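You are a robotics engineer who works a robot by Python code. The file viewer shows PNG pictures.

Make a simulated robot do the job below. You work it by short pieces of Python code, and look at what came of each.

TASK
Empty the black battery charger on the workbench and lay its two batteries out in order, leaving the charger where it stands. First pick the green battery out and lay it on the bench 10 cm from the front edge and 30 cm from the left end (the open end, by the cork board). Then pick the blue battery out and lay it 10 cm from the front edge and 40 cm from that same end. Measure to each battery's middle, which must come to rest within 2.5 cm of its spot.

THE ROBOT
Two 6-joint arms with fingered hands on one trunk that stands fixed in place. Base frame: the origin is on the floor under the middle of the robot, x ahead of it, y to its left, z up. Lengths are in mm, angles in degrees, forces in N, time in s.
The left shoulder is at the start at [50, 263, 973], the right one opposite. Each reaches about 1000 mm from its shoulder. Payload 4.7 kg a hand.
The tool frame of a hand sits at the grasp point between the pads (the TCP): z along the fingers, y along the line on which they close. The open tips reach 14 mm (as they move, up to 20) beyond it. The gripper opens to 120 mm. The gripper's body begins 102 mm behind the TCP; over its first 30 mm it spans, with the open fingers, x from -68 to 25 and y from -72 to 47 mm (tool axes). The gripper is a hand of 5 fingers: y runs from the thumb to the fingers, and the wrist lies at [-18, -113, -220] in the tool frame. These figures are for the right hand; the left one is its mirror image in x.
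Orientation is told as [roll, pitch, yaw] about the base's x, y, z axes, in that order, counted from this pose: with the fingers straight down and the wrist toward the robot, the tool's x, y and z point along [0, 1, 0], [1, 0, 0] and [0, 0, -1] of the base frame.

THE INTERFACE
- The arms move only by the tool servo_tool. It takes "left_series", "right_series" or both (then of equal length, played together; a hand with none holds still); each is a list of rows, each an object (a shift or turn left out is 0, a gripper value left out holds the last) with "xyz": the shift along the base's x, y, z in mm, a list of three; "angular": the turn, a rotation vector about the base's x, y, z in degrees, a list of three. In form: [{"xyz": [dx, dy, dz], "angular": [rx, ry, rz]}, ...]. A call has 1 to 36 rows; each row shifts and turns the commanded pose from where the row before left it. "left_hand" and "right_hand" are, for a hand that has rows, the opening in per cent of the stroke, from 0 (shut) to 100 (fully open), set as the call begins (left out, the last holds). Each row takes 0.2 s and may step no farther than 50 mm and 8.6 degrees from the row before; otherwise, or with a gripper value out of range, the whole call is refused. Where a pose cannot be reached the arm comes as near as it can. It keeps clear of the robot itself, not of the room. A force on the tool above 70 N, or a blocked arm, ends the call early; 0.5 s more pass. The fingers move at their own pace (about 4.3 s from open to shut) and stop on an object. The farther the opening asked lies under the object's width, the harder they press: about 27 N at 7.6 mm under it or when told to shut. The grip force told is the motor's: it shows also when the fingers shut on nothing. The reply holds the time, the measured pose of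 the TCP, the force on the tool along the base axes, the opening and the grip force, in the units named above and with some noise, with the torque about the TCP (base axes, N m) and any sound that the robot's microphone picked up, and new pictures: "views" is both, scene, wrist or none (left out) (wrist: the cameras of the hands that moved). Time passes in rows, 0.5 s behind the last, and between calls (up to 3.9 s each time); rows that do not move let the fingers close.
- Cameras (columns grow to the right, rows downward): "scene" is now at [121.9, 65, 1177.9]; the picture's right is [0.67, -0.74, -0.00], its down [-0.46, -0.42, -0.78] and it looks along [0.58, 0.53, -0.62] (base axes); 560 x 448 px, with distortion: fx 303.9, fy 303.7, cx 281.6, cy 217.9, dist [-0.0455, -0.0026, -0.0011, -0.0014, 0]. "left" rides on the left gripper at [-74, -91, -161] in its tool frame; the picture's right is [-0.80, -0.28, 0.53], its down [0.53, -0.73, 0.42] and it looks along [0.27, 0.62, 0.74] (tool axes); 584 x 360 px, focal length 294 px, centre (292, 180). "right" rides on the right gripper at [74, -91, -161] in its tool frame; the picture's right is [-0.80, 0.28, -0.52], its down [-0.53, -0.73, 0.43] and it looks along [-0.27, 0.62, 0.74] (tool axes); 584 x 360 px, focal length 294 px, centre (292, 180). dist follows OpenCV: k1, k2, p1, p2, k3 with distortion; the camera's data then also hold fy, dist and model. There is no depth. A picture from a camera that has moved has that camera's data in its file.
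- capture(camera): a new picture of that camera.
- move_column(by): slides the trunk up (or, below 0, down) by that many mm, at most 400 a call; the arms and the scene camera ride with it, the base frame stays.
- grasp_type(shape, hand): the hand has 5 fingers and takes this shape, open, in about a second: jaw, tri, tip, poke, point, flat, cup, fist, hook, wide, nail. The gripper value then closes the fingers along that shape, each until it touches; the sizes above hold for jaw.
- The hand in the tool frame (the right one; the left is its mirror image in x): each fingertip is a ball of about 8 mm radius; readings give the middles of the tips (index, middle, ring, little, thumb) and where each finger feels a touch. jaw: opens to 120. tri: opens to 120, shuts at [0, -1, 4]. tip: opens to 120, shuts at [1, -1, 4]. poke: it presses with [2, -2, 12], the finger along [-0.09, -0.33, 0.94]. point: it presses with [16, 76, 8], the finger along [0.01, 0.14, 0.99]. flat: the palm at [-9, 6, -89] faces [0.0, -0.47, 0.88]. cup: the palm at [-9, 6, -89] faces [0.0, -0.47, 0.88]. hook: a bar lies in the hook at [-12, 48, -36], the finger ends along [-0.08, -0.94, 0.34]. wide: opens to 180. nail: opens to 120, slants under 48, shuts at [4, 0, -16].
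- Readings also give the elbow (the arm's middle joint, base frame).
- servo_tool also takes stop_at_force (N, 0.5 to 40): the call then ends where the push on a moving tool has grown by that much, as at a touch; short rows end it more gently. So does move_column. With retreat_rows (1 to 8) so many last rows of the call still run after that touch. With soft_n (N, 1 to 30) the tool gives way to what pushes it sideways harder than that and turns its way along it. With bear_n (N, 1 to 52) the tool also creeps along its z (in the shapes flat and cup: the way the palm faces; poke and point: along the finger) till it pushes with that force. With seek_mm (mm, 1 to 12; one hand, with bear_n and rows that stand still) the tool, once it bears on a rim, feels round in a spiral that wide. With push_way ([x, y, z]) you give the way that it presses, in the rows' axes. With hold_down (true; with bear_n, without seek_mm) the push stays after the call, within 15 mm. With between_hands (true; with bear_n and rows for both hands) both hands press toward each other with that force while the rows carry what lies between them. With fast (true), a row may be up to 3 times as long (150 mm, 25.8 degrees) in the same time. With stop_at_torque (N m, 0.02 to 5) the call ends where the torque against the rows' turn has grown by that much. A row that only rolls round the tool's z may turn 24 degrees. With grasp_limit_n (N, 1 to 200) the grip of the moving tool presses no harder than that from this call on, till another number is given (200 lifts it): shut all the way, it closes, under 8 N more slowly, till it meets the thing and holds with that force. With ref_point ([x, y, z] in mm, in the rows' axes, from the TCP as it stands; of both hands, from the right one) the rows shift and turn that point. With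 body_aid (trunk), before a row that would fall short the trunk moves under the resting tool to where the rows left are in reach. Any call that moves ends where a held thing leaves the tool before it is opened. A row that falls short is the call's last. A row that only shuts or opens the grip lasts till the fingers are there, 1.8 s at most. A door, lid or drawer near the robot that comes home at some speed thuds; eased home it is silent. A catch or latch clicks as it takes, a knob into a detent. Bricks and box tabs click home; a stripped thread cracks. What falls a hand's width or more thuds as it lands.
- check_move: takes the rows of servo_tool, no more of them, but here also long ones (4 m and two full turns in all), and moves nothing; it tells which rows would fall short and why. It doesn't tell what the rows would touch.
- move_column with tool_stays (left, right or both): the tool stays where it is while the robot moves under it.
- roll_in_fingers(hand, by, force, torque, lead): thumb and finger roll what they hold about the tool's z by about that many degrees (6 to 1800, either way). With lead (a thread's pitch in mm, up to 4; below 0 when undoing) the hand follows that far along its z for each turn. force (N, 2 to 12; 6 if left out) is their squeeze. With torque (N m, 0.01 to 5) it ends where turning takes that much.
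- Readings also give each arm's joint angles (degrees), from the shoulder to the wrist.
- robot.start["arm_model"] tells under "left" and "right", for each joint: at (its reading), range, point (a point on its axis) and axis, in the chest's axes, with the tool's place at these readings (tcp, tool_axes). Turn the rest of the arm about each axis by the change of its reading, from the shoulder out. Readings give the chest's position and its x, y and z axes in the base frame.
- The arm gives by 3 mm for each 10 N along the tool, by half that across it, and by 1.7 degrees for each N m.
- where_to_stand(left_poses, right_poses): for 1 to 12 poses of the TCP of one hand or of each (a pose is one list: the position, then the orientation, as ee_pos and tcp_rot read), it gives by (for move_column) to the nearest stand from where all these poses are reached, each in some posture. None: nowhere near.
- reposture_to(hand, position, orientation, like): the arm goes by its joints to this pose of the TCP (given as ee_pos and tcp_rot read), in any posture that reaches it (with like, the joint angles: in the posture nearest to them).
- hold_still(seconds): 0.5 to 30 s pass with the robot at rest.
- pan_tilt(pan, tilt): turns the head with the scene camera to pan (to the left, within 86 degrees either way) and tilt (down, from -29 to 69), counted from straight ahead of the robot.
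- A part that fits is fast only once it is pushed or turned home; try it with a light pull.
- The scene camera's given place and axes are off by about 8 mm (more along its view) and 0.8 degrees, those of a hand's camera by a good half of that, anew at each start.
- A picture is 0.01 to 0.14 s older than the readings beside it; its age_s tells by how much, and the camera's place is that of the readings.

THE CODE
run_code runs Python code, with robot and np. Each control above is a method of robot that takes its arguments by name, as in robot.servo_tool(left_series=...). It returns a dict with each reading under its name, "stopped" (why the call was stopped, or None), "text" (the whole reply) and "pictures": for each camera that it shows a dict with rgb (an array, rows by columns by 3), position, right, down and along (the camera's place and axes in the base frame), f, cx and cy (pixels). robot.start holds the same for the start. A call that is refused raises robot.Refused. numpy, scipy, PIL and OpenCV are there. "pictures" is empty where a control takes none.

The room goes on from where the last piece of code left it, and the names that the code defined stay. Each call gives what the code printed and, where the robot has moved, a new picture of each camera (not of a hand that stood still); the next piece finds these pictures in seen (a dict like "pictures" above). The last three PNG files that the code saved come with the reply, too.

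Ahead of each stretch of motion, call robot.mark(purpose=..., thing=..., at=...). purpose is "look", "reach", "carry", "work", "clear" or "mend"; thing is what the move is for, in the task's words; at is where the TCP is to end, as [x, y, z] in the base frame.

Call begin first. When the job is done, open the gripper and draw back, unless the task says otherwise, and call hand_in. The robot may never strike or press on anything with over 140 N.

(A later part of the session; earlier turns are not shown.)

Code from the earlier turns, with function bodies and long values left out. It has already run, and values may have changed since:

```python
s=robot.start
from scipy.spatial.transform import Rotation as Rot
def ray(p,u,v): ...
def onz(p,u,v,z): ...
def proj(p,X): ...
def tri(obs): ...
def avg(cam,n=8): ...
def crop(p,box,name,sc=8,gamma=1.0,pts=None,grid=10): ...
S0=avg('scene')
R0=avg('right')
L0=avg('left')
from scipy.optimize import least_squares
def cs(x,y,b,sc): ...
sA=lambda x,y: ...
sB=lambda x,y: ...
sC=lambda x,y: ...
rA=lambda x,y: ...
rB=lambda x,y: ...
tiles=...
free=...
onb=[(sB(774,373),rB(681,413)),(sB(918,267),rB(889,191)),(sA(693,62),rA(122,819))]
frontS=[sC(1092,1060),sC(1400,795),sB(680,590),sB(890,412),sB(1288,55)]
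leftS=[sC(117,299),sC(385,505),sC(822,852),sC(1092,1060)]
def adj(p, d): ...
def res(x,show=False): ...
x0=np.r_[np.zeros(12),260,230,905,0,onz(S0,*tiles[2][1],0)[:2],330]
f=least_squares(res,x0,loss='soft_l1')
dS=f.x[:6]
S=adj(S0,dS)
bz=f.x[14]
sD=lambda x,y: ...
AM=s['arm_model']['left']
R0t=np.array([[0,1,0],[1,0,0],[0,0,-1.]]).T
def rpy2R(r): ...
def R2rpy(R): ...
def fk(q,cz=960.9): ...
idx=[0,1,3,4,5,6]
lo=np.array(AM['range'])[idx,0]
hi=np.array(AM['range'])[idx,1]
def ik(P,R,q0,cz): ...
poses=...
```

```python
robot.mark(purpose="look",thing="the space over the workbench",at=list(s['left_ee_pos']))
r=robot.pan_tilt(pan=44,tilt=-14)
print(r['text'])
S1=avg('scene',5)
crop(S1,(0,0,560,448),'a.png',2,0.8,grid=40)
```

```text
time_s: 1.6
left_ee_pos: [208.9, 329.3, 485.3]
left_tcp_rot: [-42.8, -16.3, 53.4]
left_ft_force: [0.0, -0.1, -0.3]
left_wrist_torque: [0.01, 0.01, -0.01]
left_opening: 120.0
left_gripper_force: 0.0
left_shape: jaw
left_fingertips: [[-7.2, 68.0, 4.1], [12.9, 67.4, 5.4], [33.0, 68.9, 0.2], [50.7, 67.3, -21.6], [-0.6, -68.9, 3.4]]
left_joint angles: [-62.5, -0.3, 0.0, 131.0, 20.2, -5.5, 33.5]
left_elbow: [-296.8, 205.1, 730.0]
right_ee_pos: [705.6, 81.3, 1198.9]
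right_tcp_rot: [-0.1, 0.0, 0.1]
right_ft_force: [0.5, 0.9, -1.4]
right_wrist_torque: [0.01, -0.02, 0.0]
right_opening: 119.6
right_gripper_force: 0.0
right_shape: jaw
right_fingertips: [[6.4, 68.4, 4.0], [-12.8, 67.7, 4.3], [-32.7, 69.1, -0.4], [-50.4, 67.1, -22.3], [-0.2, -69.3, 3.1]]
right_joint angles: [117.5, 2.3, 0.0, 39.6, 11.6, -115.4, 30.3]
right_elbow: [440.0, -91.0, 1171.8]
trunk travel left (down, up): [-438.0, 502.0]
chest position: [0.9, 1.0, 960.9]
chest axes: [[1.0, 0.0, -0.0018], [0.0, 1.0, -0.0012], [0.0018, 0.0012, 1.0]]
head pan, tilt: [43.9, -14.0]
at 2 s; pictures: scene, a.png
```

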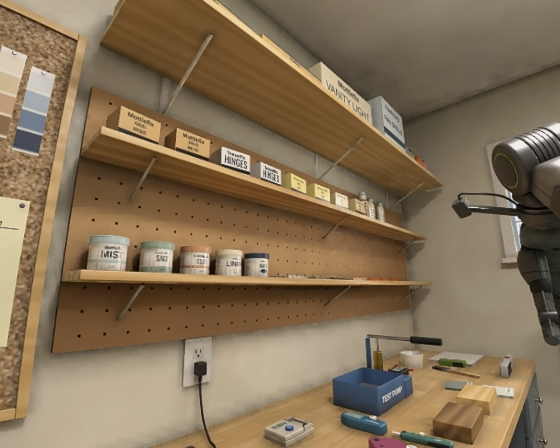

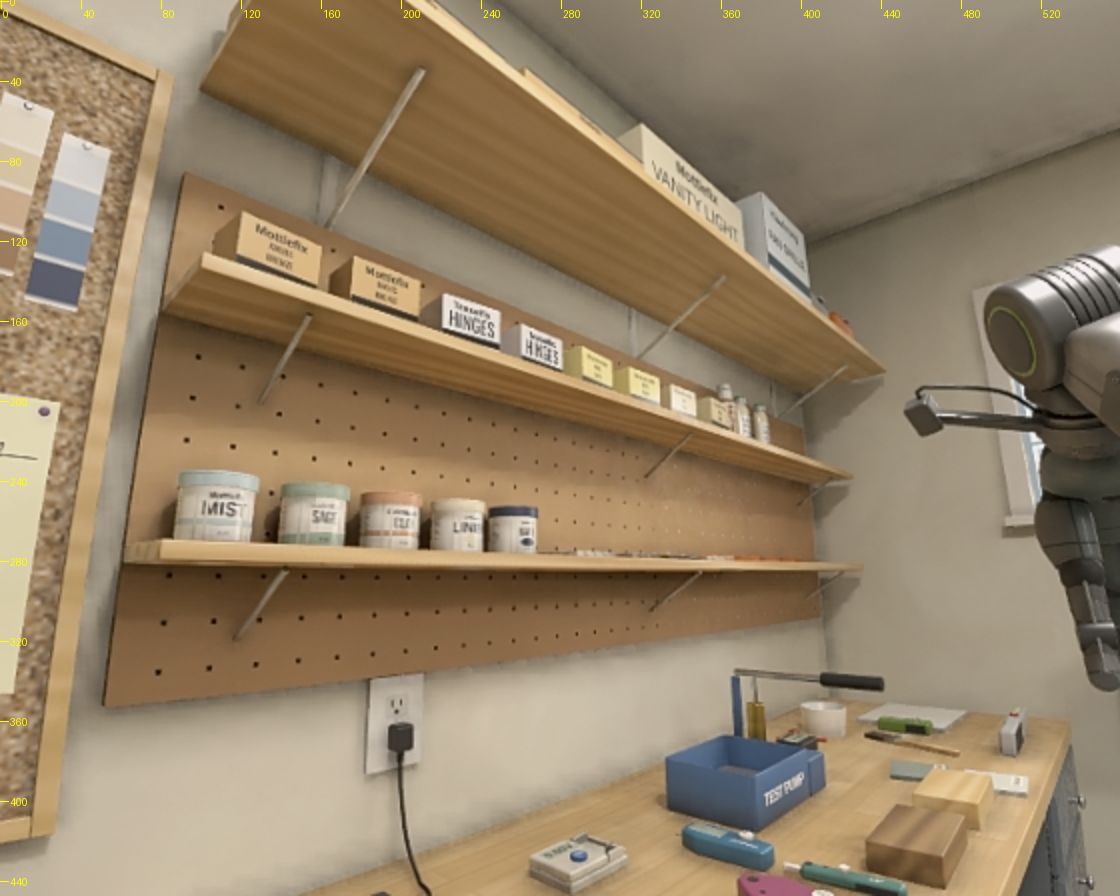

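```python
S1a=adj(S1,dS)
def ony(p,u,v,y):
    o,d=ray(p,u,v); return o+d*(y-o[1])/d[1]
for a,b in [((62,281),(80,279)),((81,155),(101.5,133)),((100,44),(442,186))]:
    X=ony(S1a,*a,808);print(X.round(),onz(S1a,*b,X[2]).round())
print('ceil',ony(S1a,404,119,815).round())
from scipy.spatial.transform import Slerp
def box(lo_,hi_): return np.array([[x,y,z] for x in(lo_[0],hi_[0]) for y in(lo_[1],hi_[1]) for z in(lo_[2],hi_[2])],float)
HB=box([-28,-79,-154],[68,86,13])
q=np.array(r['left_joint angles'])
for P,o in [([208.9,329.3,485.3],[-42.8,-16.3,53.4]),([160,400,500],[-35,-13,58]),([150,460,540],[-30,-12,62]),([150,500,560],[-25,-10,65]),([150,520,600],[-25,-10,65]),([150,540,590],[-15,-8,68])]:
    q,e=ik(np.array(P),rpy2R(o),q,960.9);W=HB@rpy2R(o).T+P
    print(P,q.round(),round(e,1),fk(q)[2][[3,5]].round().tolist(),W.max(0).round(),W.min(0).round())
```

```text
[ 264.  808. 1283.] [ 254.  625. 1283.]
[ 264.  808. 1560.] [ 265.  668. 1560.]
[ 263.  808. 1862.] [2043.  525. 1862.]
ceil [2374.  815. 2582.]
[208.9, 329.3, 485.3] [-62.  -0.   0. 131.  20.  -6.  34.] 0.0 [[-296.0, 206.0, 726.0], [-12.0, 305.0, 597.0]] [280. 473. 636.] [ 28. 249. 410.]
[160, 400, 500] [-66.  13.   0. 136. -32. -19.  95.] 6.4 [[-327.0, 291.0, 770.0], [-32.0, 349.0, 638.0]] [230. 531. 658.] [-13. 318. 434.]
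[150, 460, 540] [-66.  27.   0. 143. -32. -40. 106.] 15.4 [[-322.0, 393.0, 804.0], [-14.0, 384.0, 691.0]] [216. 580. 702.] [-16. 377. 479.]
[150, 500, 560] [-66.  40.   0. 144. -31. -50. 115.] 19.4 [[-298.0, 475.0, 840.0], [-3.0, 417.0, 711.0]] [214. 613. 724.] [ -6. 416. 506.]
[150, 520, 600] [-66.  48.   0. 144. -32. -54. 124.] 48.1 [[-272.0, 526.0, 869.0], [8.0, 439.0, 723.0]] [214. 633. 764.] [ -6. 436. 546.]
[150, 540, 590] [-66.  58.   0. 144. -22. -64. 125.] 45.8 [[-232.0, 578.0, 904.0], [25.0, 461.0, 738.0]] [210. 646. 756.] [ 16. 452. 549.]
at 2 s; pictures: none, as the robot has not moved
```

```python
from scipy.interpolate import CubicSpline, PchipInterpolator
def cur(r): return np.array(r['left_ee_pos'],float),rpy2R(r['left_tcp_rot'])
def path(wps,step=38,astep=7,n=None,ease=True):
    # wps: list of (P,R); smooth eased rows
    P=np.array([w[0] for w in wps],float);Rs=Rot.from_matrix([w[1] for w in wps])
    seg=[max(np.linalg.norm(P[i+1]-P[i])/step,np.degrees((Rs[i+1]*Rs[i].inv()).magnitude())/astep,1e-3) for i in range(len(P)-1)]
    t=np.r_[0,np.cumsum(seg)]
    if n is None: n=int(np.ceil(t[-1]*1.1))+2
    w=np.ones(n)
    if ease and n>=4: w[0]=w[-1]=.35;w[1]=w[-2]=.75
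    u=np.r_[0,np.cumsum(w)]/w.sum()*t[-1];u[-1]=t[-1]
    Q=PchipInterpolator(t,P)(u)
    rv=PchipInterpolator(t,(Rs*Rs[0].inv()).as_rotvec())(u);RR=Rot.from_rotvec(rv)*Rs[0]
    rows=[{"xyz":(Q[i+1]-Q[i]).round(3).tolist(),"angular":np.degrees((RR[i+1]*RR[i].inv()).as_rotvec()).round(3).tolist()} for i in range(n)]
    return rows,Q,RR.as_matrix()
def sim(Q,RR,q,cz):
    for P,R in zip(Q,RR):
        q,e=ik(P,R,q,cz);W=HB@R.T+P
        print(P.round(),q.round(),round(e,1),fk(q,cz)[2][[3,5]].round().tolist(),'maxx',W[:,0].max().round(),'minz',W[:,2].min().round())
    return q
P1=np.array([165,405,475.]);R1=rpy2R([-33,-12,58])
rows,Q,RR=path([cur(r),(P1,R1)],step=30)
q=sim(Q,RR,r['left_joint angles'],960.9)
print(robot.check_move(left_series=rows)['text'])
by=480
rows2,Q,RR=path([(P1+[0,0,by],R1),([215,460,1020],rpy2R([-25,-9,63])),([440,600,1020],rpy2R([0,0,78]))])
sim(Q,RR,q,960.9+by)
```

```text
[209. 329. 485.] [-62.  -0.   0. 131.  20.  -6.  34.] 0.0 [[-296.0, 206.0, 726.0], [-12.0, 305.0, 597.0]] maxx 280.0 minz 410.0
[205. 336. 484.] [-63.   1.   0. 131.   7.  -6.  47.] 0.0 [[-298.0, 212.0, 729.0], [-13.0, 309.0, 599.0]] maxx 276.0 minz 410.0
[197. 349. 483.] [-63.   3.   0. 132. -10.  -8.  66.] 0.0 [[-304.0, 227.0, 734.0], [-17.0, 317.0, 604.0]] maxx 269.0 minz 410.0
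[187. 367. 480.] [-63.   6.   0. 132. -22. -12.  80.] 0.0 [[-310.0, 247.0, 741.0], [-21.0, 328.0, 610.0]] maxx 258.0 minz 410.0
[176. 385. 478.] [-64.   9.   0. 133. -28. -16.  87.] 0.0 [[-315.0, 268.0, 749.0], [-24.0, 339.0, 616.0]] maxx 247.0 minz 411.0
[169. 399. 476.] [-64.  11.   0. 133. -30. -19.  91.] 0.0 [[-318.0, 284.0, 755.0], [-27.0, 348.0, 621.0]] maxx 239.0 minz 411.0
[165. 405. 475.] [-64.  12.   0. 133. -31. -20.  93.] 0.0 [[-320.0, 291.0, 758.0], [-28.0, 352.0, 623.0]] maxx 235.0 minz 412.0
every row is in reach
left fingertips at the last pose, as now bent (base frame): [[207.0, 456.0, 491.0], [194.0, 467.0, 479.0], [179.0, 479.0, 473.0], [154.0, 490.0, 481.0], [131.0, 347.0, 459.0]]
[165. 405. 955.] [-64.  12.   0. 133. -31. -20.  93.] 0.0 [[-320.0, 291.0, 1238.0], [-28.0, 352.0, 1103.0]] maxx 235.0 minz 892.0
[170. 411. 965.] [-64.  14.   0. 136. -29. -24.  92.] 0.0 [[-319.0, 304.0, 1238.0], [-20.0, 355.0, 1115.0]] maxx 239.0 minz 903.0
[181. 425. 987.] [-62.  18.   0. 140. -26. -34.  91.] 0.0 [[-314.0, 336.0, 1238.0], [-2.0, 362.0, 1143.0]] maxx 250.0 minz 927.0
[ 197.  443. 1011.] [-60.  24.   0. 144. -24. -44.  94.] 9.1 [[-299.0, 386.0, 1236.0], [21.0, 376.0, 1165.0]] maxx 265.0 minz 955.0
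[ 216.  461. 1020.] [-56.  30.   0. 144. -22. -52.  97.] 21.7 [[-273.0, 434.0, 1229.0], [47.0, 394.0, 1170.0]] maxx 282.0 minz 968.0
[ 237.  479. 1020.] [-50.  36.   0. 144. -17. -62.  98.] 24.0 [[-236.0, 478.0, 1216.0], [82.0, 409.0, 1177.0]] maxx 301.0 minz 972.0
[ 260.  496. 1020.] [-43.  41.   0. 144. -11. -73.  98.] 21.3 [[-191.0, 518.0, 1204.0], [122.0, 421.0, 1189.0]] maxx 322.0 minz 977.0
[ 284.  514. 1020.] [-36.  45.   0. 144.  -5. -84.  98.] 12.1 [[-140.0, 551.0, 1194.0], [164.0, 428.0, 1205.0]] maxx 344.0 minz 981.0
[ 311.  531. 1020.] [-29.  48.   0. 143.   1. -93.  98.] 0.0 [[-92.0, 573.0, 1186.0], [203.0, 434.0, 1221.0]] maxx 369.0 minz 986.0
[ 339.  548. 1020.] [-22.  50.   0. 139.   6. -98.  98.] 0.0 [[-46.0, 588.0, 1182.0], [246.0, 447.0, 1227.0]] maxx 394.0 minz 991.0
[ 370.  565. 1020.] [ -16.   51.    0.  134.   10. -103.   95.] 0.0 [[-1.0, 595.0, 1176.0], [293.0, 461.0, 1232.0]] maxx 422.0 minz 996.0
[ 402.  582. 1020.] [  -9.   50.    0.  127.   13. -107.   92.] 0.0 [[44.0, 595.0, 1168.0], [342.0, 476.0, 1237.0]] maxx 451.0 minz 1001.0
[ 428.  594. 1020.] [  -3.   49.    0.  122.   13. -109.   89.] 0.0 [[79.0, 591.0, 1162.0], [380.0, 487.0, 1239.0]] maxx 474.0 minz 1005.0
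[ 440.  600. 1020.] [  -1.   49.    0.  119.   13. -110.   87.] 0.0 [[96.0, 588.0, 1160.0], [399.0, 493.0, 1240.0]] maxx 485.0 minz 1007.0
at 2 s; pictures: scene
```

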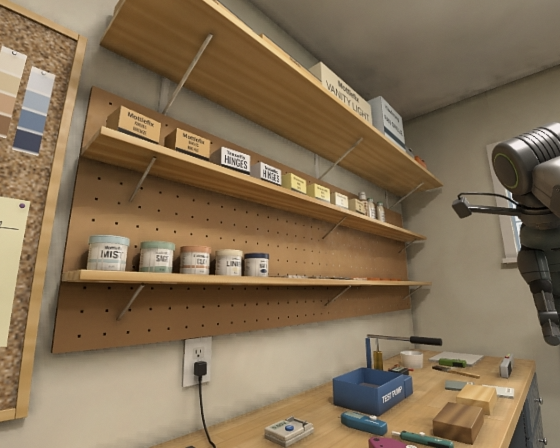

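```python
def brief(r):
    print({k:r[k] for k in r if k.startswith('left') or k in('stopped','time_s','chest position')})
    for l in r['text'].split('\n'):
        if not l.startswith(('left_','right_','time_s','chest','trunk','head')): print('  >',l)
robot.mark(purpose="reach",thing="green battery",at=[165,405,965])
r=robot.servo_tool(left_series=rows);brief(r)
if r['stopped'] is None and np.linalg.norm(np.array(r['left_ee_pos'])-P1)<8:
    r=robot.move_column(by=300);brief(r)
    if r['stopped'] is None:
        r=robot.move_column(by=190);brief(r)
```

```text
{'stopped': None, 'time_s': 4.2, 'left_ee_pos': [163.8, 402.6, 474.8], 'left_tcp_rot': [-33.1, -12.2, 57.8], 'left_ft_force': [1.3, -0.1, 0.6], 'left_wrist_torque': [0.0, 0.01, 0.0], 'left_opening': 120.0, 'left_gripper_force': 0.0, 'left_shape': 'jaw', 'left_fingertips': [[-7.2, 68.0, 4.1], [12.9, 67.4, 5.4], [33.0, 68.9, 0.2], [50.7, 67.3, -21.6], [-0.6, -68.9, 3.4]], 'left_joint angles': [-64.9, 11.6, 0.0, 133.4, -31.4, -19.3, 93.1], 'left_elbow': [-321.1, 283.7, 763.8], "left joints allow a turn about the tool's z of": [10.0, -40.0], 'chest position': [0.8, 1.3, 960.9]}
  > left joints allow a turn about the tool's z of: [10.0, -40.0]
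{'stopped': None, 'time_s': 8.5, 'left_ee_pos': [164.8, 402.7, 776.3], 'left_tcp_rot': [-33.2, -12.2, 57.9], 'left_ft_force': [0.2, 0.2, 0.1], 'left_wrist_torque': [0.0, -0.03, 0.01], 'left_opening': 120.0, 'left_gripper_force': 0.0, 'left_shape': 'jaw', 'left_fingertips': [[-7.2, 68.0, 4.1], [12.9, 67.4, 5.4], [33.0, 68.9, 0.2], [50.7, 67.3, -21.6], [-0.6, -68.9, 3.4]], 'left_joint angles': [-64.8, 11.6, 0.0, 133.3, -31.5, -19.2, 93.2], 'left_elbow': [-320.4, 285.3, 1063.1], 'chest position': [2.5, 2.0, 1260.5]}
{'stopped': None, 'time_s': 11.4, 'left_ee_pos': [163.9, 403.3, 965.1], 'left_tcp_rot': [-33.2, -12.2, 57.9], 'left_ft_force': [1.0, -0.4, 0.5], 'left_wrist_torque': [0.0, 0.0, 0.0], 'left_opening': 120.0, 'left_gripper_force': 0.0, 'left_shape': 'jaw', 'left_fingertips': [[-7.2, 68.0, 4.1], [12.9, 67.4, 5.4], [33.0, 68.9, 0.2], [50.7, 67.3, -21.6], [-0.6, -68.9, 3.4]], 'left_joint angles': [-64.9, 11.6, 0.0, 133.3, -31.5, -19.2, 93.2], 'left_elbow': [-322.6, 284.1, 1252.7], 'chest position': [2.0, 3.0, 1451.3]}
at 11 s; pictures: scene, right, left
```

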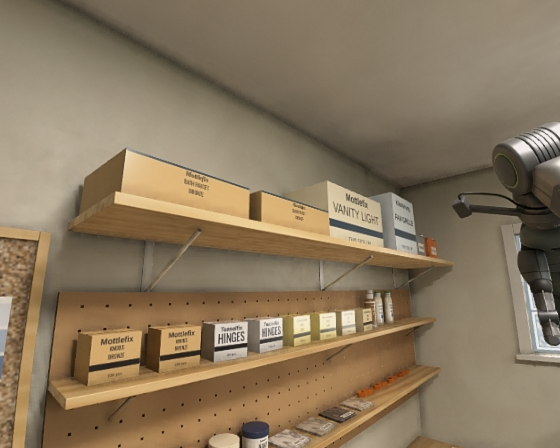

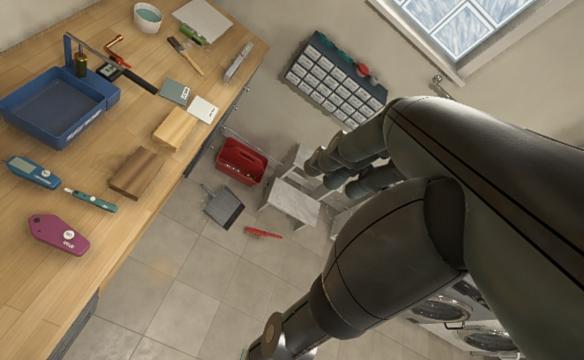

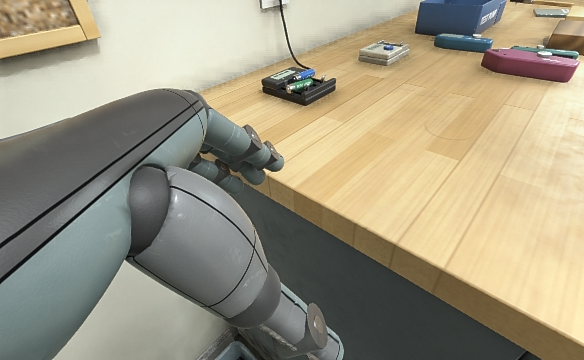

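```python
robot.mark(purpose="look",thing="black battery charger",at=list(r['left_ee_pos']))
r=robot.pan_tilt(pan=42,tilt=52)
S2=avg('scene',10);L1=avg('left',10);R1p=avg('right',5);rL1=r
print(S2['position'],L1['position'])
crop(S2,(0,0,560,448),'a.png',3,0.8,grid=20)
crop(L1,(255,58,345,112),'b.png',14,0.6,grid=5)
c=proj(adj(S2,dS),[480,660,920])[0].astype(int)
crop(S2,(c[0]-35,c[1]-28,c[0]+35,c[1]+28),'c.png',16,0.6,grid=5)
```

```text
[ 113.2   57.2 1646.4] [  74.6  309.9 1119.1]
at 13 s; pictures: scene, a.png, b.png, c.png
```

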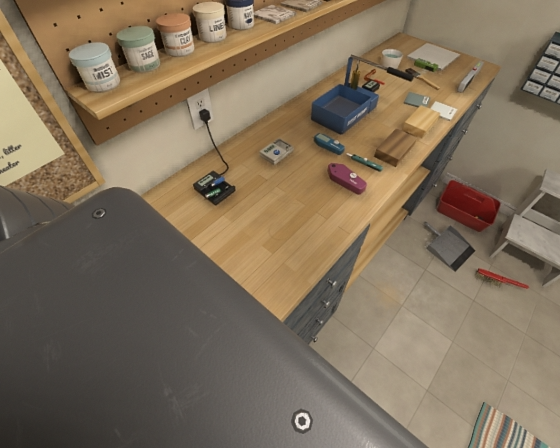

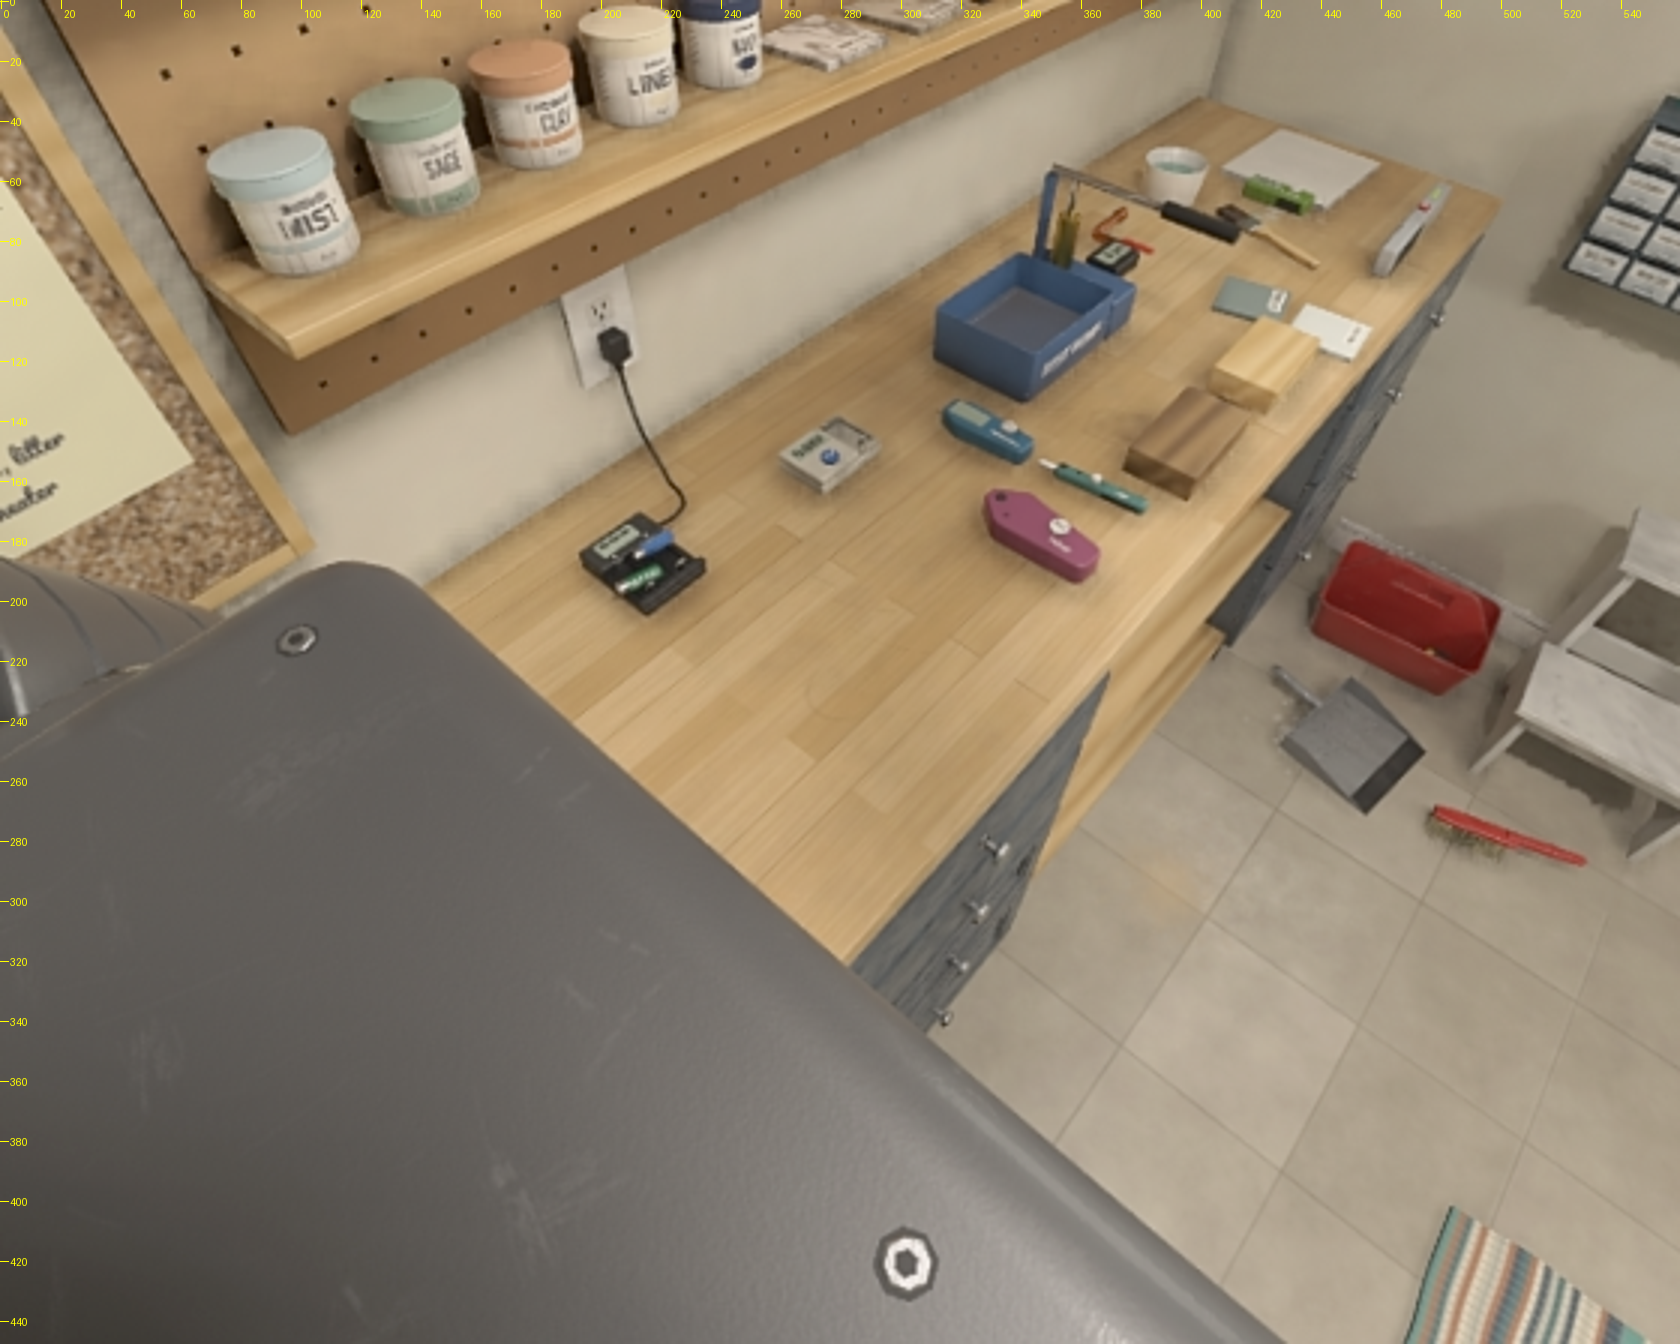

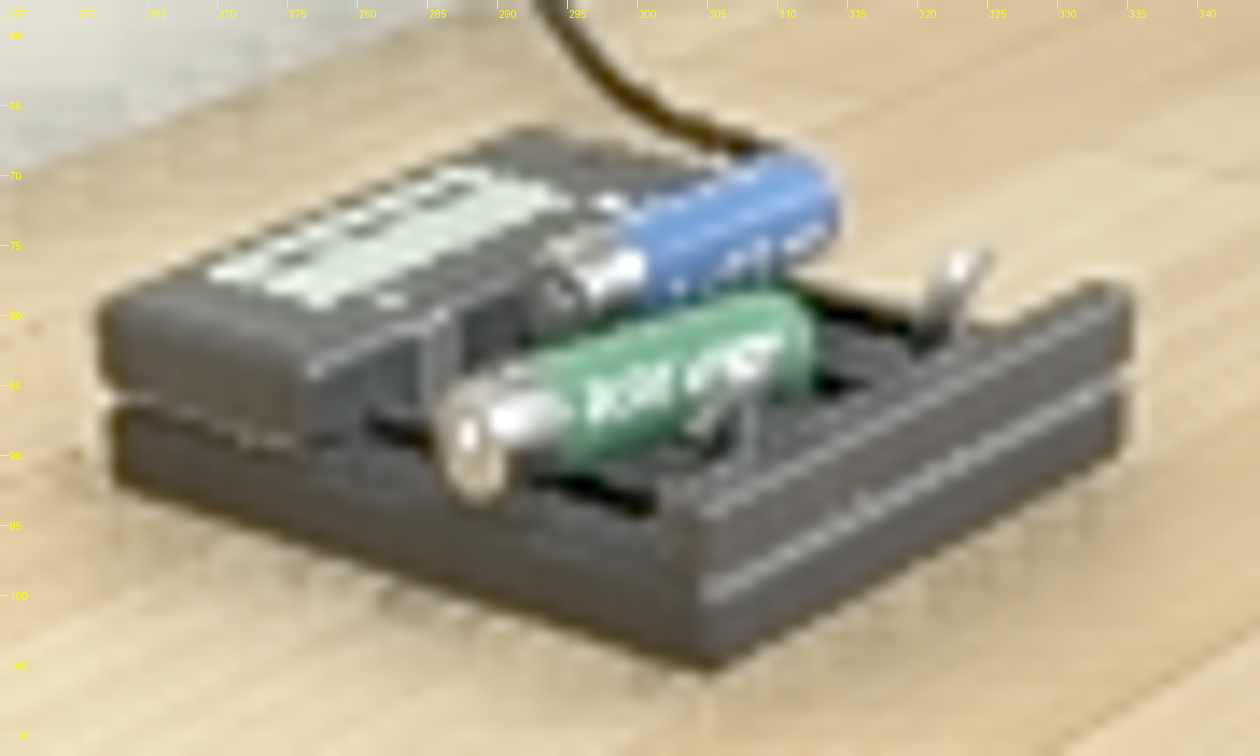

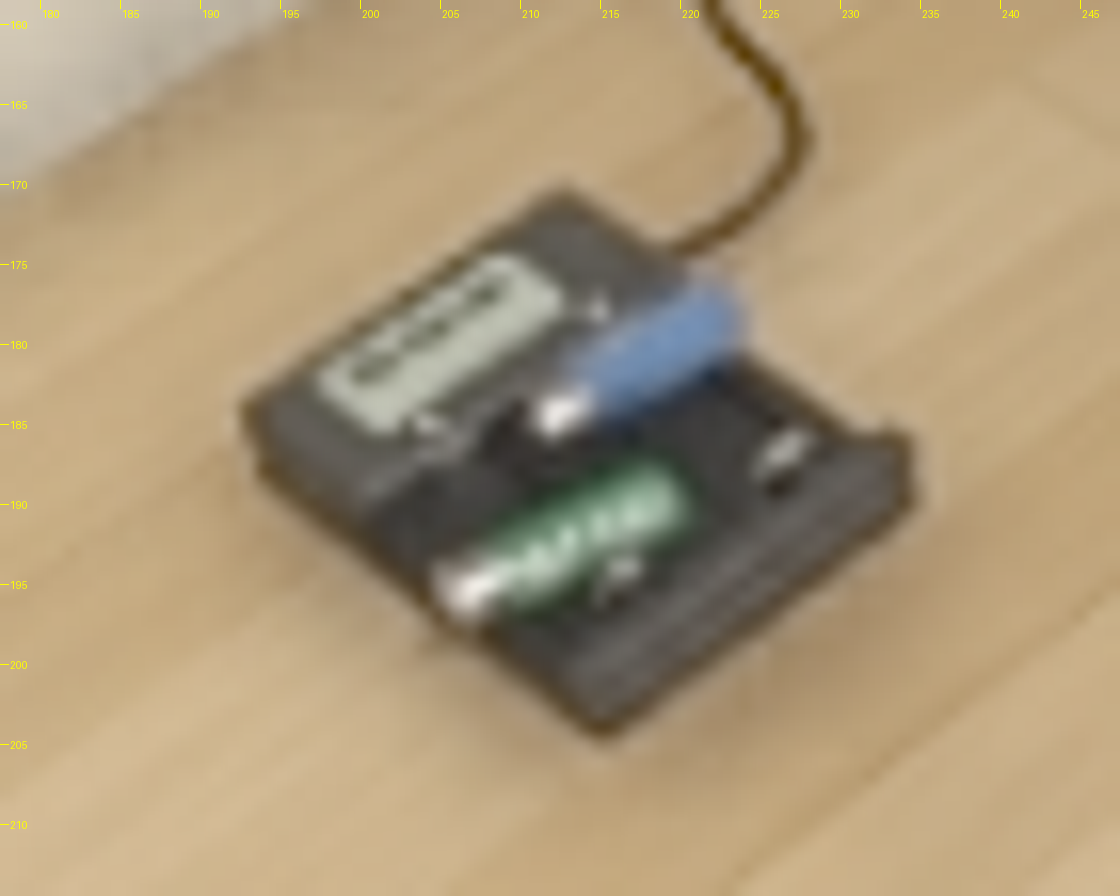

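```python
bS2=(c[0]-35,c[1]-28);print(bS2)
s2c=lambda x,y:cs(x,y,bS2,16); s2a=lambda x,y:cs(x,y,(0,0),3); l1c=lambda x,y:cs(x,y,(255,58),14); s0c=lambda x,y:cs(x,y,(150,98),16)
crop(L1,(340,0,584,130),'a.png',6,1.0,grid=10)
crop(L1,(240,80,584,360),'b.png',4,1.5,grid=20)
Sa=adj(S0,dS);S2a=adj(S2,dS)
for n,a,b,cc in [('FL',(570,668),(603,742),(710,673)),('FR',(1082,478),(920,503),(1125,455)),('g-',(365,445),(450,595),(470,442)),('g+',(715,368),(675,490),(795,342)),('b-',(535,305),(540,420),(560,283)),('b+',(835,240),(735,307),(815,203))]:
    print(n,tri([(Sa,*s0c(*a)),(S2a,*s2c(*b))]),tri([(Sa,*s0c(*a)),(S2a,*s2c(*b)),(L1,*l1c(*cc))]))
```

```text
(np.int64(178), np.int64(159))
FL (array([440.86030002, 611.88543961, 904.1831743 ]), [0.4, 0.4]) (array([441.96211475, 618.43265379, 902.74917829]), [2.2, 4.6, 6.7])
FR (array([527.21693803, 612.04872436, 903.81701753]), [0.3, 0.3]) (array([528.98909766, 618.29307549, 902.42855116]), [2.2, 4.3, 6.3])
g- (array([435.7691737 , 644.99536467, 927.68800283]), [0.1, 0.1]) (array([436.15684582, 650.97798659, 927.05440709]), [2.9, 4.3, 6.9])
g+ (array([484.08977522, 633.69968132, 927.02996987]), [0.2, 0.2]) (array([484.71058702, 639.09656194, 926.85905522]), [2.6, 4.3, 6.7])
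b- (array([477.36242717, 666.2484722 , 929.79152946]), [0.1, 0.1]) (array([477.4925738 , 671.86402574, 930.05151579]), [3.2, 4.6, 7.7])
b+ (array([526.93097163, 664.02446087, 926.12537111]), [0.4, 0.4]) (array([527.16032066, 669.13662633, 926.83695849]), [3.1, 4.7, 7.7])
at 13 s; pictures: a.png, b.png
```

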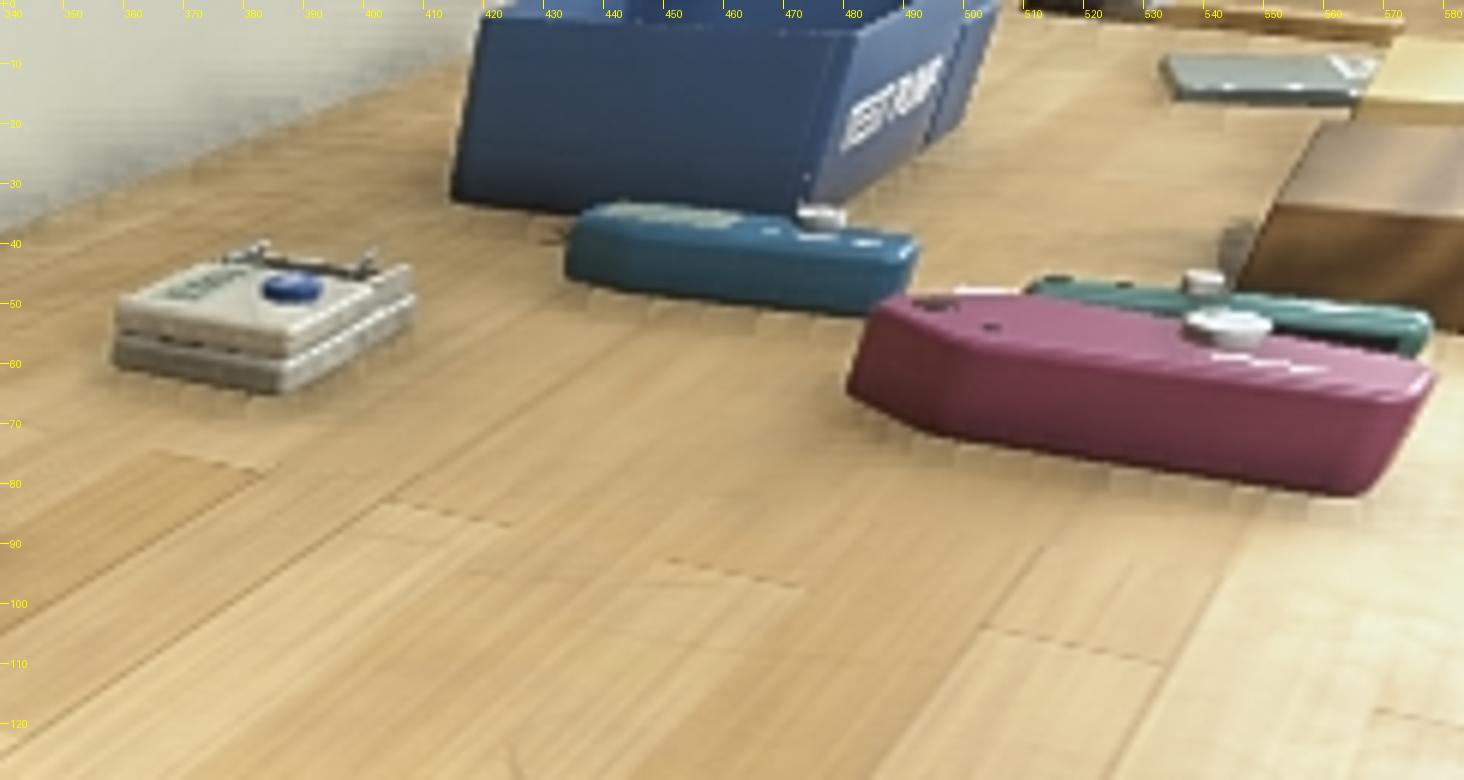

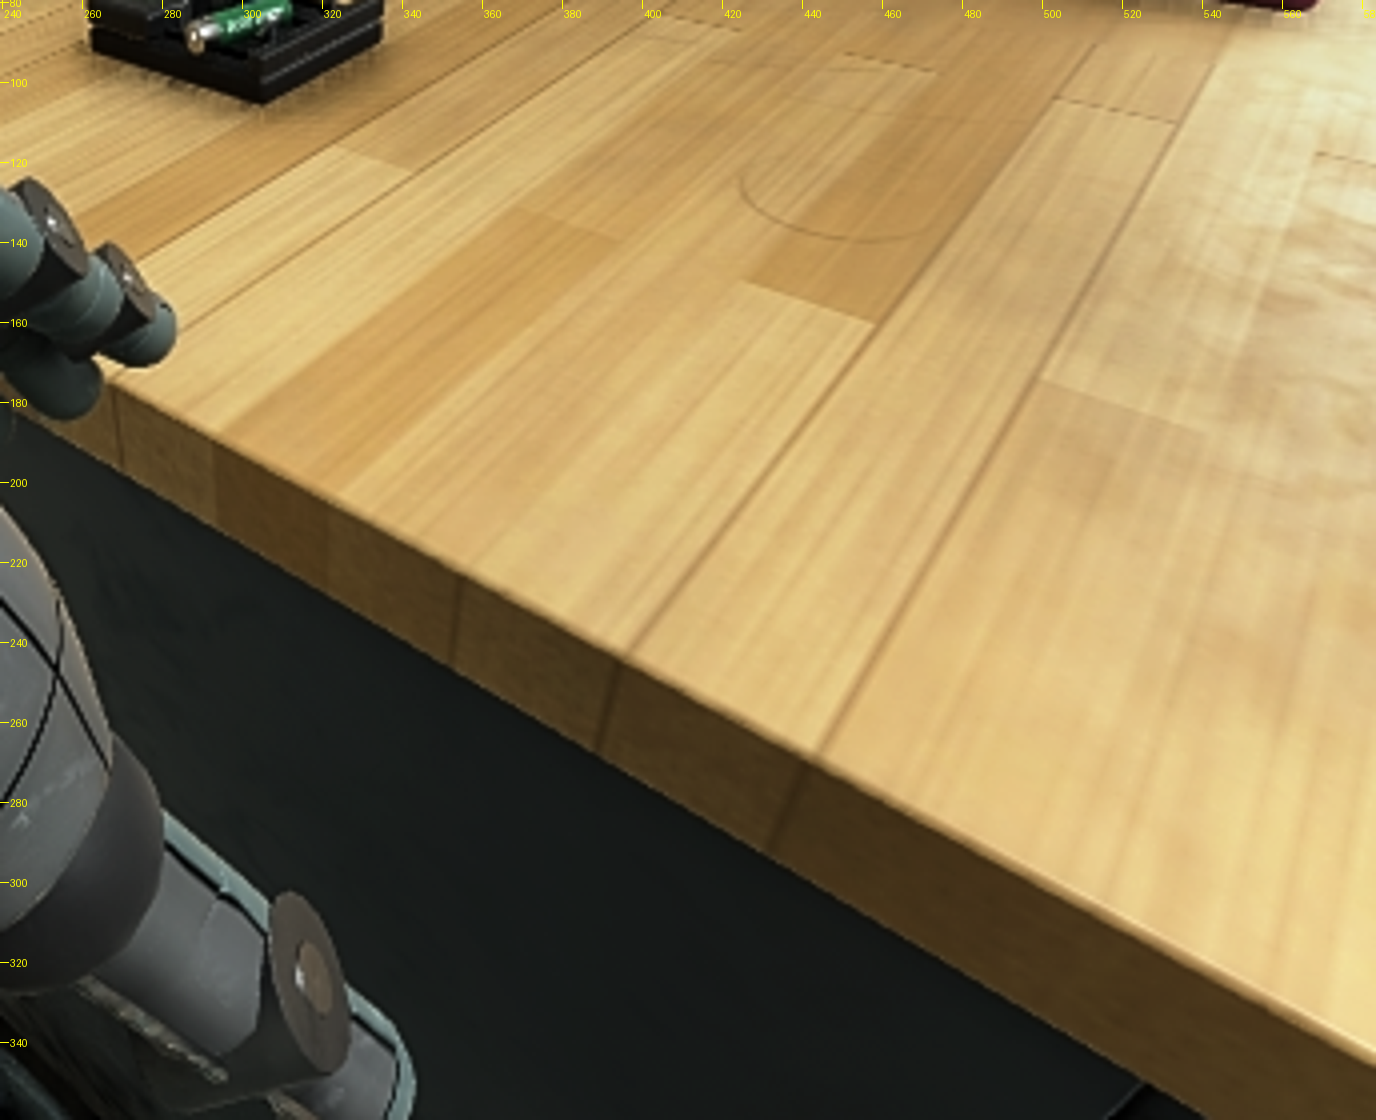

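```python
print('shelf corner',tri([(S1a,80,279),(S2a,*s2a(297,357))]))
print('bracket',ony(S1a,118,319,808).round(),onz(S1a,143,285,1283).round())
cz=1451.3
q=r['left_joint angles']
rows2,Q,RR=path([cur(r),([235,455,1000],rpy2R([-20,-9,45])),([370,555,1005],rpy2R([4,-2,10])),([455,625,985],rpy2R([15,0,-13]))])
q=sim(Q,RR,q,cz)
print()
for P in [[460,639,933,15,0,-13],[502,665,933,15,0,-3],[502,655,985,15,0,-3],[564,316,918,0,0,0],[664,316,918,0,0,0],[564,316,918,15,0,-13],[664,316,918,15,0,-3]]:
    sim([np.array(P[:3],float)],[rpy2R(P[3:])],q,cz)
```

```text
shelf corner (array([ 266.27792429,  677.70922212, 1284.15152097]), [0.3, 0.3])
bracket [ 382.  808. 1202.] [ 598. 1207. 1283.]
[164. 403. 966.] [-65.  12.   0. 133. -31. -19.  93.] 0.0 [[-320.0, 288.0, 1249.0], [-29.0, 350.0, 1112.0]] maxx 234.0 minz 902.0
[173. 410. 971.] [-63.  15.   0. 135. -27. -24.  89.] 0.0 [[-317.0, 310.0, 1246.0], [-17.0, 359.0, 1122.0]] maxx 244.0 minz 909.0
[192. 423. 982.] [-60.  21.   0. 138. -21. -32.  85.] 0.0 [[-304.0, 362.0, 1242.0], [8.0, 377.0, 1144.0]] maxx 267.0 minz 925.0
[216. 441. 995.] [-56.  30.   0. 141. -15. -43.  83.] 0.0 [[-276.0, 432.0, 1242.0], [42.0, 400.0, 1168.0]] maxx 295.0 minz 943.0
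[ 238.  457. 1000.] [-52.  38.   0. 142. -10. -49.  82.] 0.0 [[-241.0, 491.0, 1245.0], [73.0, 422.0, 1182.0]] maxx 321.0 minz 954.0
[ 259.  473. 1002.] [-48.  45.   0. 141.  -5. -53.  80.] 0.0 [[-206.0, 536.0, 1252.0], [102.0, 441.0, 1191.0]] maxx 345.0 minz 960.0
[ 279.  487. 1003.] [-44.  51.   0. 140.   1. -55.  76.] 0.0 [[-171.0, 572.0, 1262.0], [131.0, 459.0, 1200.0]] maxx 367.0 minz 967.0
[ 298.  501. 1004.] [-41.  55.   0. 138.   7. -56.  72.] 0.0 [[-138.0, 599.0, 1272.0], [159.0, 476.0, 1207.0]] maxx 388.0 minz 974.0
[ 317.  515. 1004.] [-37.  59.   0. 136.  12. -57.  66.] 0.0 [[-110.0, 618.0, 1279.0], [185.0, 492.0, 1214.0]] maxx 408.0 minz 981.0
[ 336.  529. 1005.] [-34.  62.   0. 133.  17. -56.  60.] 0.0 [[-85.0, 632.0, 1285.0], [210.0, 507.0, 1218.0]] maxx 427.0 minz 986.0
[ 355.  543. 1005.] [-31.  63.   0. 130.  22. -55.  52.] 0.0 [[-65.0, 641.0, 1288.0], [234.0, 523.0, 1221.0]] maxx 445.0 minz 988.0
[ 374.  558. 1005.] [-28.  65.   0. 126.  26. -53.  44.] 0.0 [[-48.0, 647.0, 1290.0], [254.0, 540.0, 1222.0]] maxx 464.0 minz 987.0
[ 394.  574. 1003.] [-25.  65.   0. 122.  31. -50.  35.] 0.0 [[-33.0, 649.0, 1287.0], [274.0, 557.0, 1220.0]] maxx 482.0 minz 984.0
[413. 590. 998.] [-22.  64.   0. 117.  35. -49.  24.] 0.0 [[-19.0, 649.0, 1279.0], [294.0, 575.0, 1216.0]] maxx 501.0 minz 979.0
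[433. 607. 992.] [-19.  63.   0. 113.  40. -47.  13.] 0.0 [[-4.0, 647.0, 1268.0], [314.0, 592.0, 1210.0]] maxx 527.0 minz 973.0
[448. 619. 987.] [-17.  62.   0. 109.  44. -46.   3.] 0.0 [[8.0, 644.0, 1259.0], [329.0, 606.0, 1205.0]] maxx 546.0 minz 968.0
[455. 625. 985.] [-16.  62.   0. 107.  45. -46.  -1.] 0.0 [[14.0, 643.0, 1255.0], [335.0, 612.0, 1202.0]] maxx 554.0 minz 965.0

[460. 639. 933.] [-13.  55.   0.  99.  46. -44. -11.] 0.0 [[19.0, 618.0, 1212.0], [340.0, 626.0, 1150.0]] maxx 559.0 minz 913.0
[502. 665. 933.] [ -6.  53.   0.  93.  39. -48.  -2.] 0.0 [[63.0, 608.0, 1193.0], [387.0, 631.0, 1150.0]] maxx 591.0 minz 913.0
[502. 655. 985.] [ -7.  58.   0. 100.  40. -53.   5.] 0.0 [[60.0, 631.0, 1227.0], [387.0, 621.0, 1202.0]] maxx 591.0 minz 965.0
[564. 316. 918.] [  5.  12.   0. 109.  10. -76.   6.] 0.0 [[139.0, 358.0, 1039.0], [451.0, 334.0, 1138.0]] maxx 650.0 minz 905.0
[664. 316. 918.] [ 17.  13.   0.  92.  11. -72.   6.] 0.0 [[232.0, 358.0, 1065.0], [551.0, 334.0, 1138.0]] maxx 750.0 minz 905.0
[564. 316. 918.] [  4.   7.   0. 110.   1. -75. -15.] 0.0 [[134.0, 320.0, 1032.0], [444.0, 303.0, 1135.0]] maxx 663.0 minz 898.0
[664. 316. 918.] [ 17.   7.   0.  93.  -6. -73.  -3.] 0.0 [[232.0, 309.0, 1057.0], [549.0, 282.0, 1135.0]] maxx 753.0 minz 898.0
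at 13 s; pictures: none, as the robot has not moved
```

```python
def shelfclr(q,cz):
    pts=fk(q,cz)[2];best=1e9
    for a,b in((1,3),(3,4),(4,5),(5,6)):
        for t in np.linspace(0,1,12):
            X=pts[a]*(1-t)+pts[b]*t
            best=min(best,np.linalg.norm(X-np.clip(X,[262,672,1280],[2000,900,1400])),800-X[1])
    return round(best)
def clr(Q,RR,q):
    out=[]
    for P,R in zip(Q,RR):
        q,e=ik(P,R,q,cz);out.append((shelfclr(q,cz),round(e)))
    return out
PA=np.array([385,560,1000.]);RA=rpy2R([10,-2,8])
rows2,Q,RR=path([cur(r),([235,452,1000],rpy2R([-18,-9,45])),(PA,RA)])
print(clr(Q,RR,r['left_joint angles']))
ck=robot.check_move(left_series=rows2)['text'];print(ck)
if ck.startswith('every row'):
    robot.mark(purpose="reach",thing="green battery",at=[460,639,933])
    r=robot.grasp_type(shape="tip",hand="left");brief(r)
    r=robot.servo_tool(left_series=rows2,left_hand=58);brief(r)
    L2=avg('left',10);rL2=robot.capture(camera='left')
    print(rL2.get('left_ee_pos'),L2['position'])
    crop(L2,(0,0,584,360),'a.png',3,0.8,grid=20)
```

```text
[(429, 0), (422, 0), (388, 0), (346, 0), (312, 0), (277, 0), (243, 0), (217, 0), (198, 0), (186, 0), (169, 0), (154, 0), (148, 0)]
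every row is in reach
left fingertips at the last pose, as now bent (base frame): [[453.0, 563.0, 998.0], [451.0, 583.0, 1000.0], [449.0, 602.0, 1009.0], [444.0, 615.0, 1034.0], [317.0, 550.0, 995.0]]
{'stopped': None, 'time_s': 14.1, 'left_ee_pos': [165.6, 402.8, 965.4], 'left_tcp_rot': [-33.1, -12.3, 57.9], 'left_ft_force': [-0.5, -0.2, 0.3], 'left_wrist_torque': [0.01, 0.0, 0.05], 'left_opening': 115.4, 'left_gripper_force': 0.1, 'left_shape': 'tip', 'left_fingertips': [[0.5, 67.8, 3.3], [11.2, -3.9, -51.9], [29.7, -7.6, -62.7], [44.5, -10.0, -66.7], [0.2, -69.0, 1.7]], 'left_joint angles': [-64.9, 11.6, 0.0, 133.4, -31.4, -19.2, 93.2], 'left_elbow': [-319.1, 286.5, 1250.6], 'chest position': [2.0, 2.7, 1451.3]}
{'stopped': None, 'time_s': 17.2, 'left_ee_pos': [385.2, 561.6, 1000.2], 'left_tcp_rot': [10.3, -2.0, 8.1], 'left_ft_force': [0.4, 0.6, 0.2], 'left_wrist_torque': [0.02, 0.01, 0.01], 'left_opening': 69.1, 'left_gripper_force': 0.0, 'left_shape': 'tip', 'left_fingertips': [[0.0, 43.8, 4.7], [11.6, -3.4, -55.9], [30.1, -8.1, -66.6], [43.1, -9.8, -73.1], [0.4, -43.4, 3.9]], 'left_joint angles': [-24.7, 59.9, 0.0, 127.8, 21.6, -60.8, 38.9], 'left_elbow': [-41.2, 629.9, 1253.0], "left joints allow a turn about the tool's z of": [130.0, -70.0], 'chest position': [3.7, 4.5, 1449.6]}
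  > left joints allow a turn about the tool's z of: [130.0, -70.0]
None [ 303.1  445.9 1142.7]
at 17 s; pictures: scene, left, a.png
```

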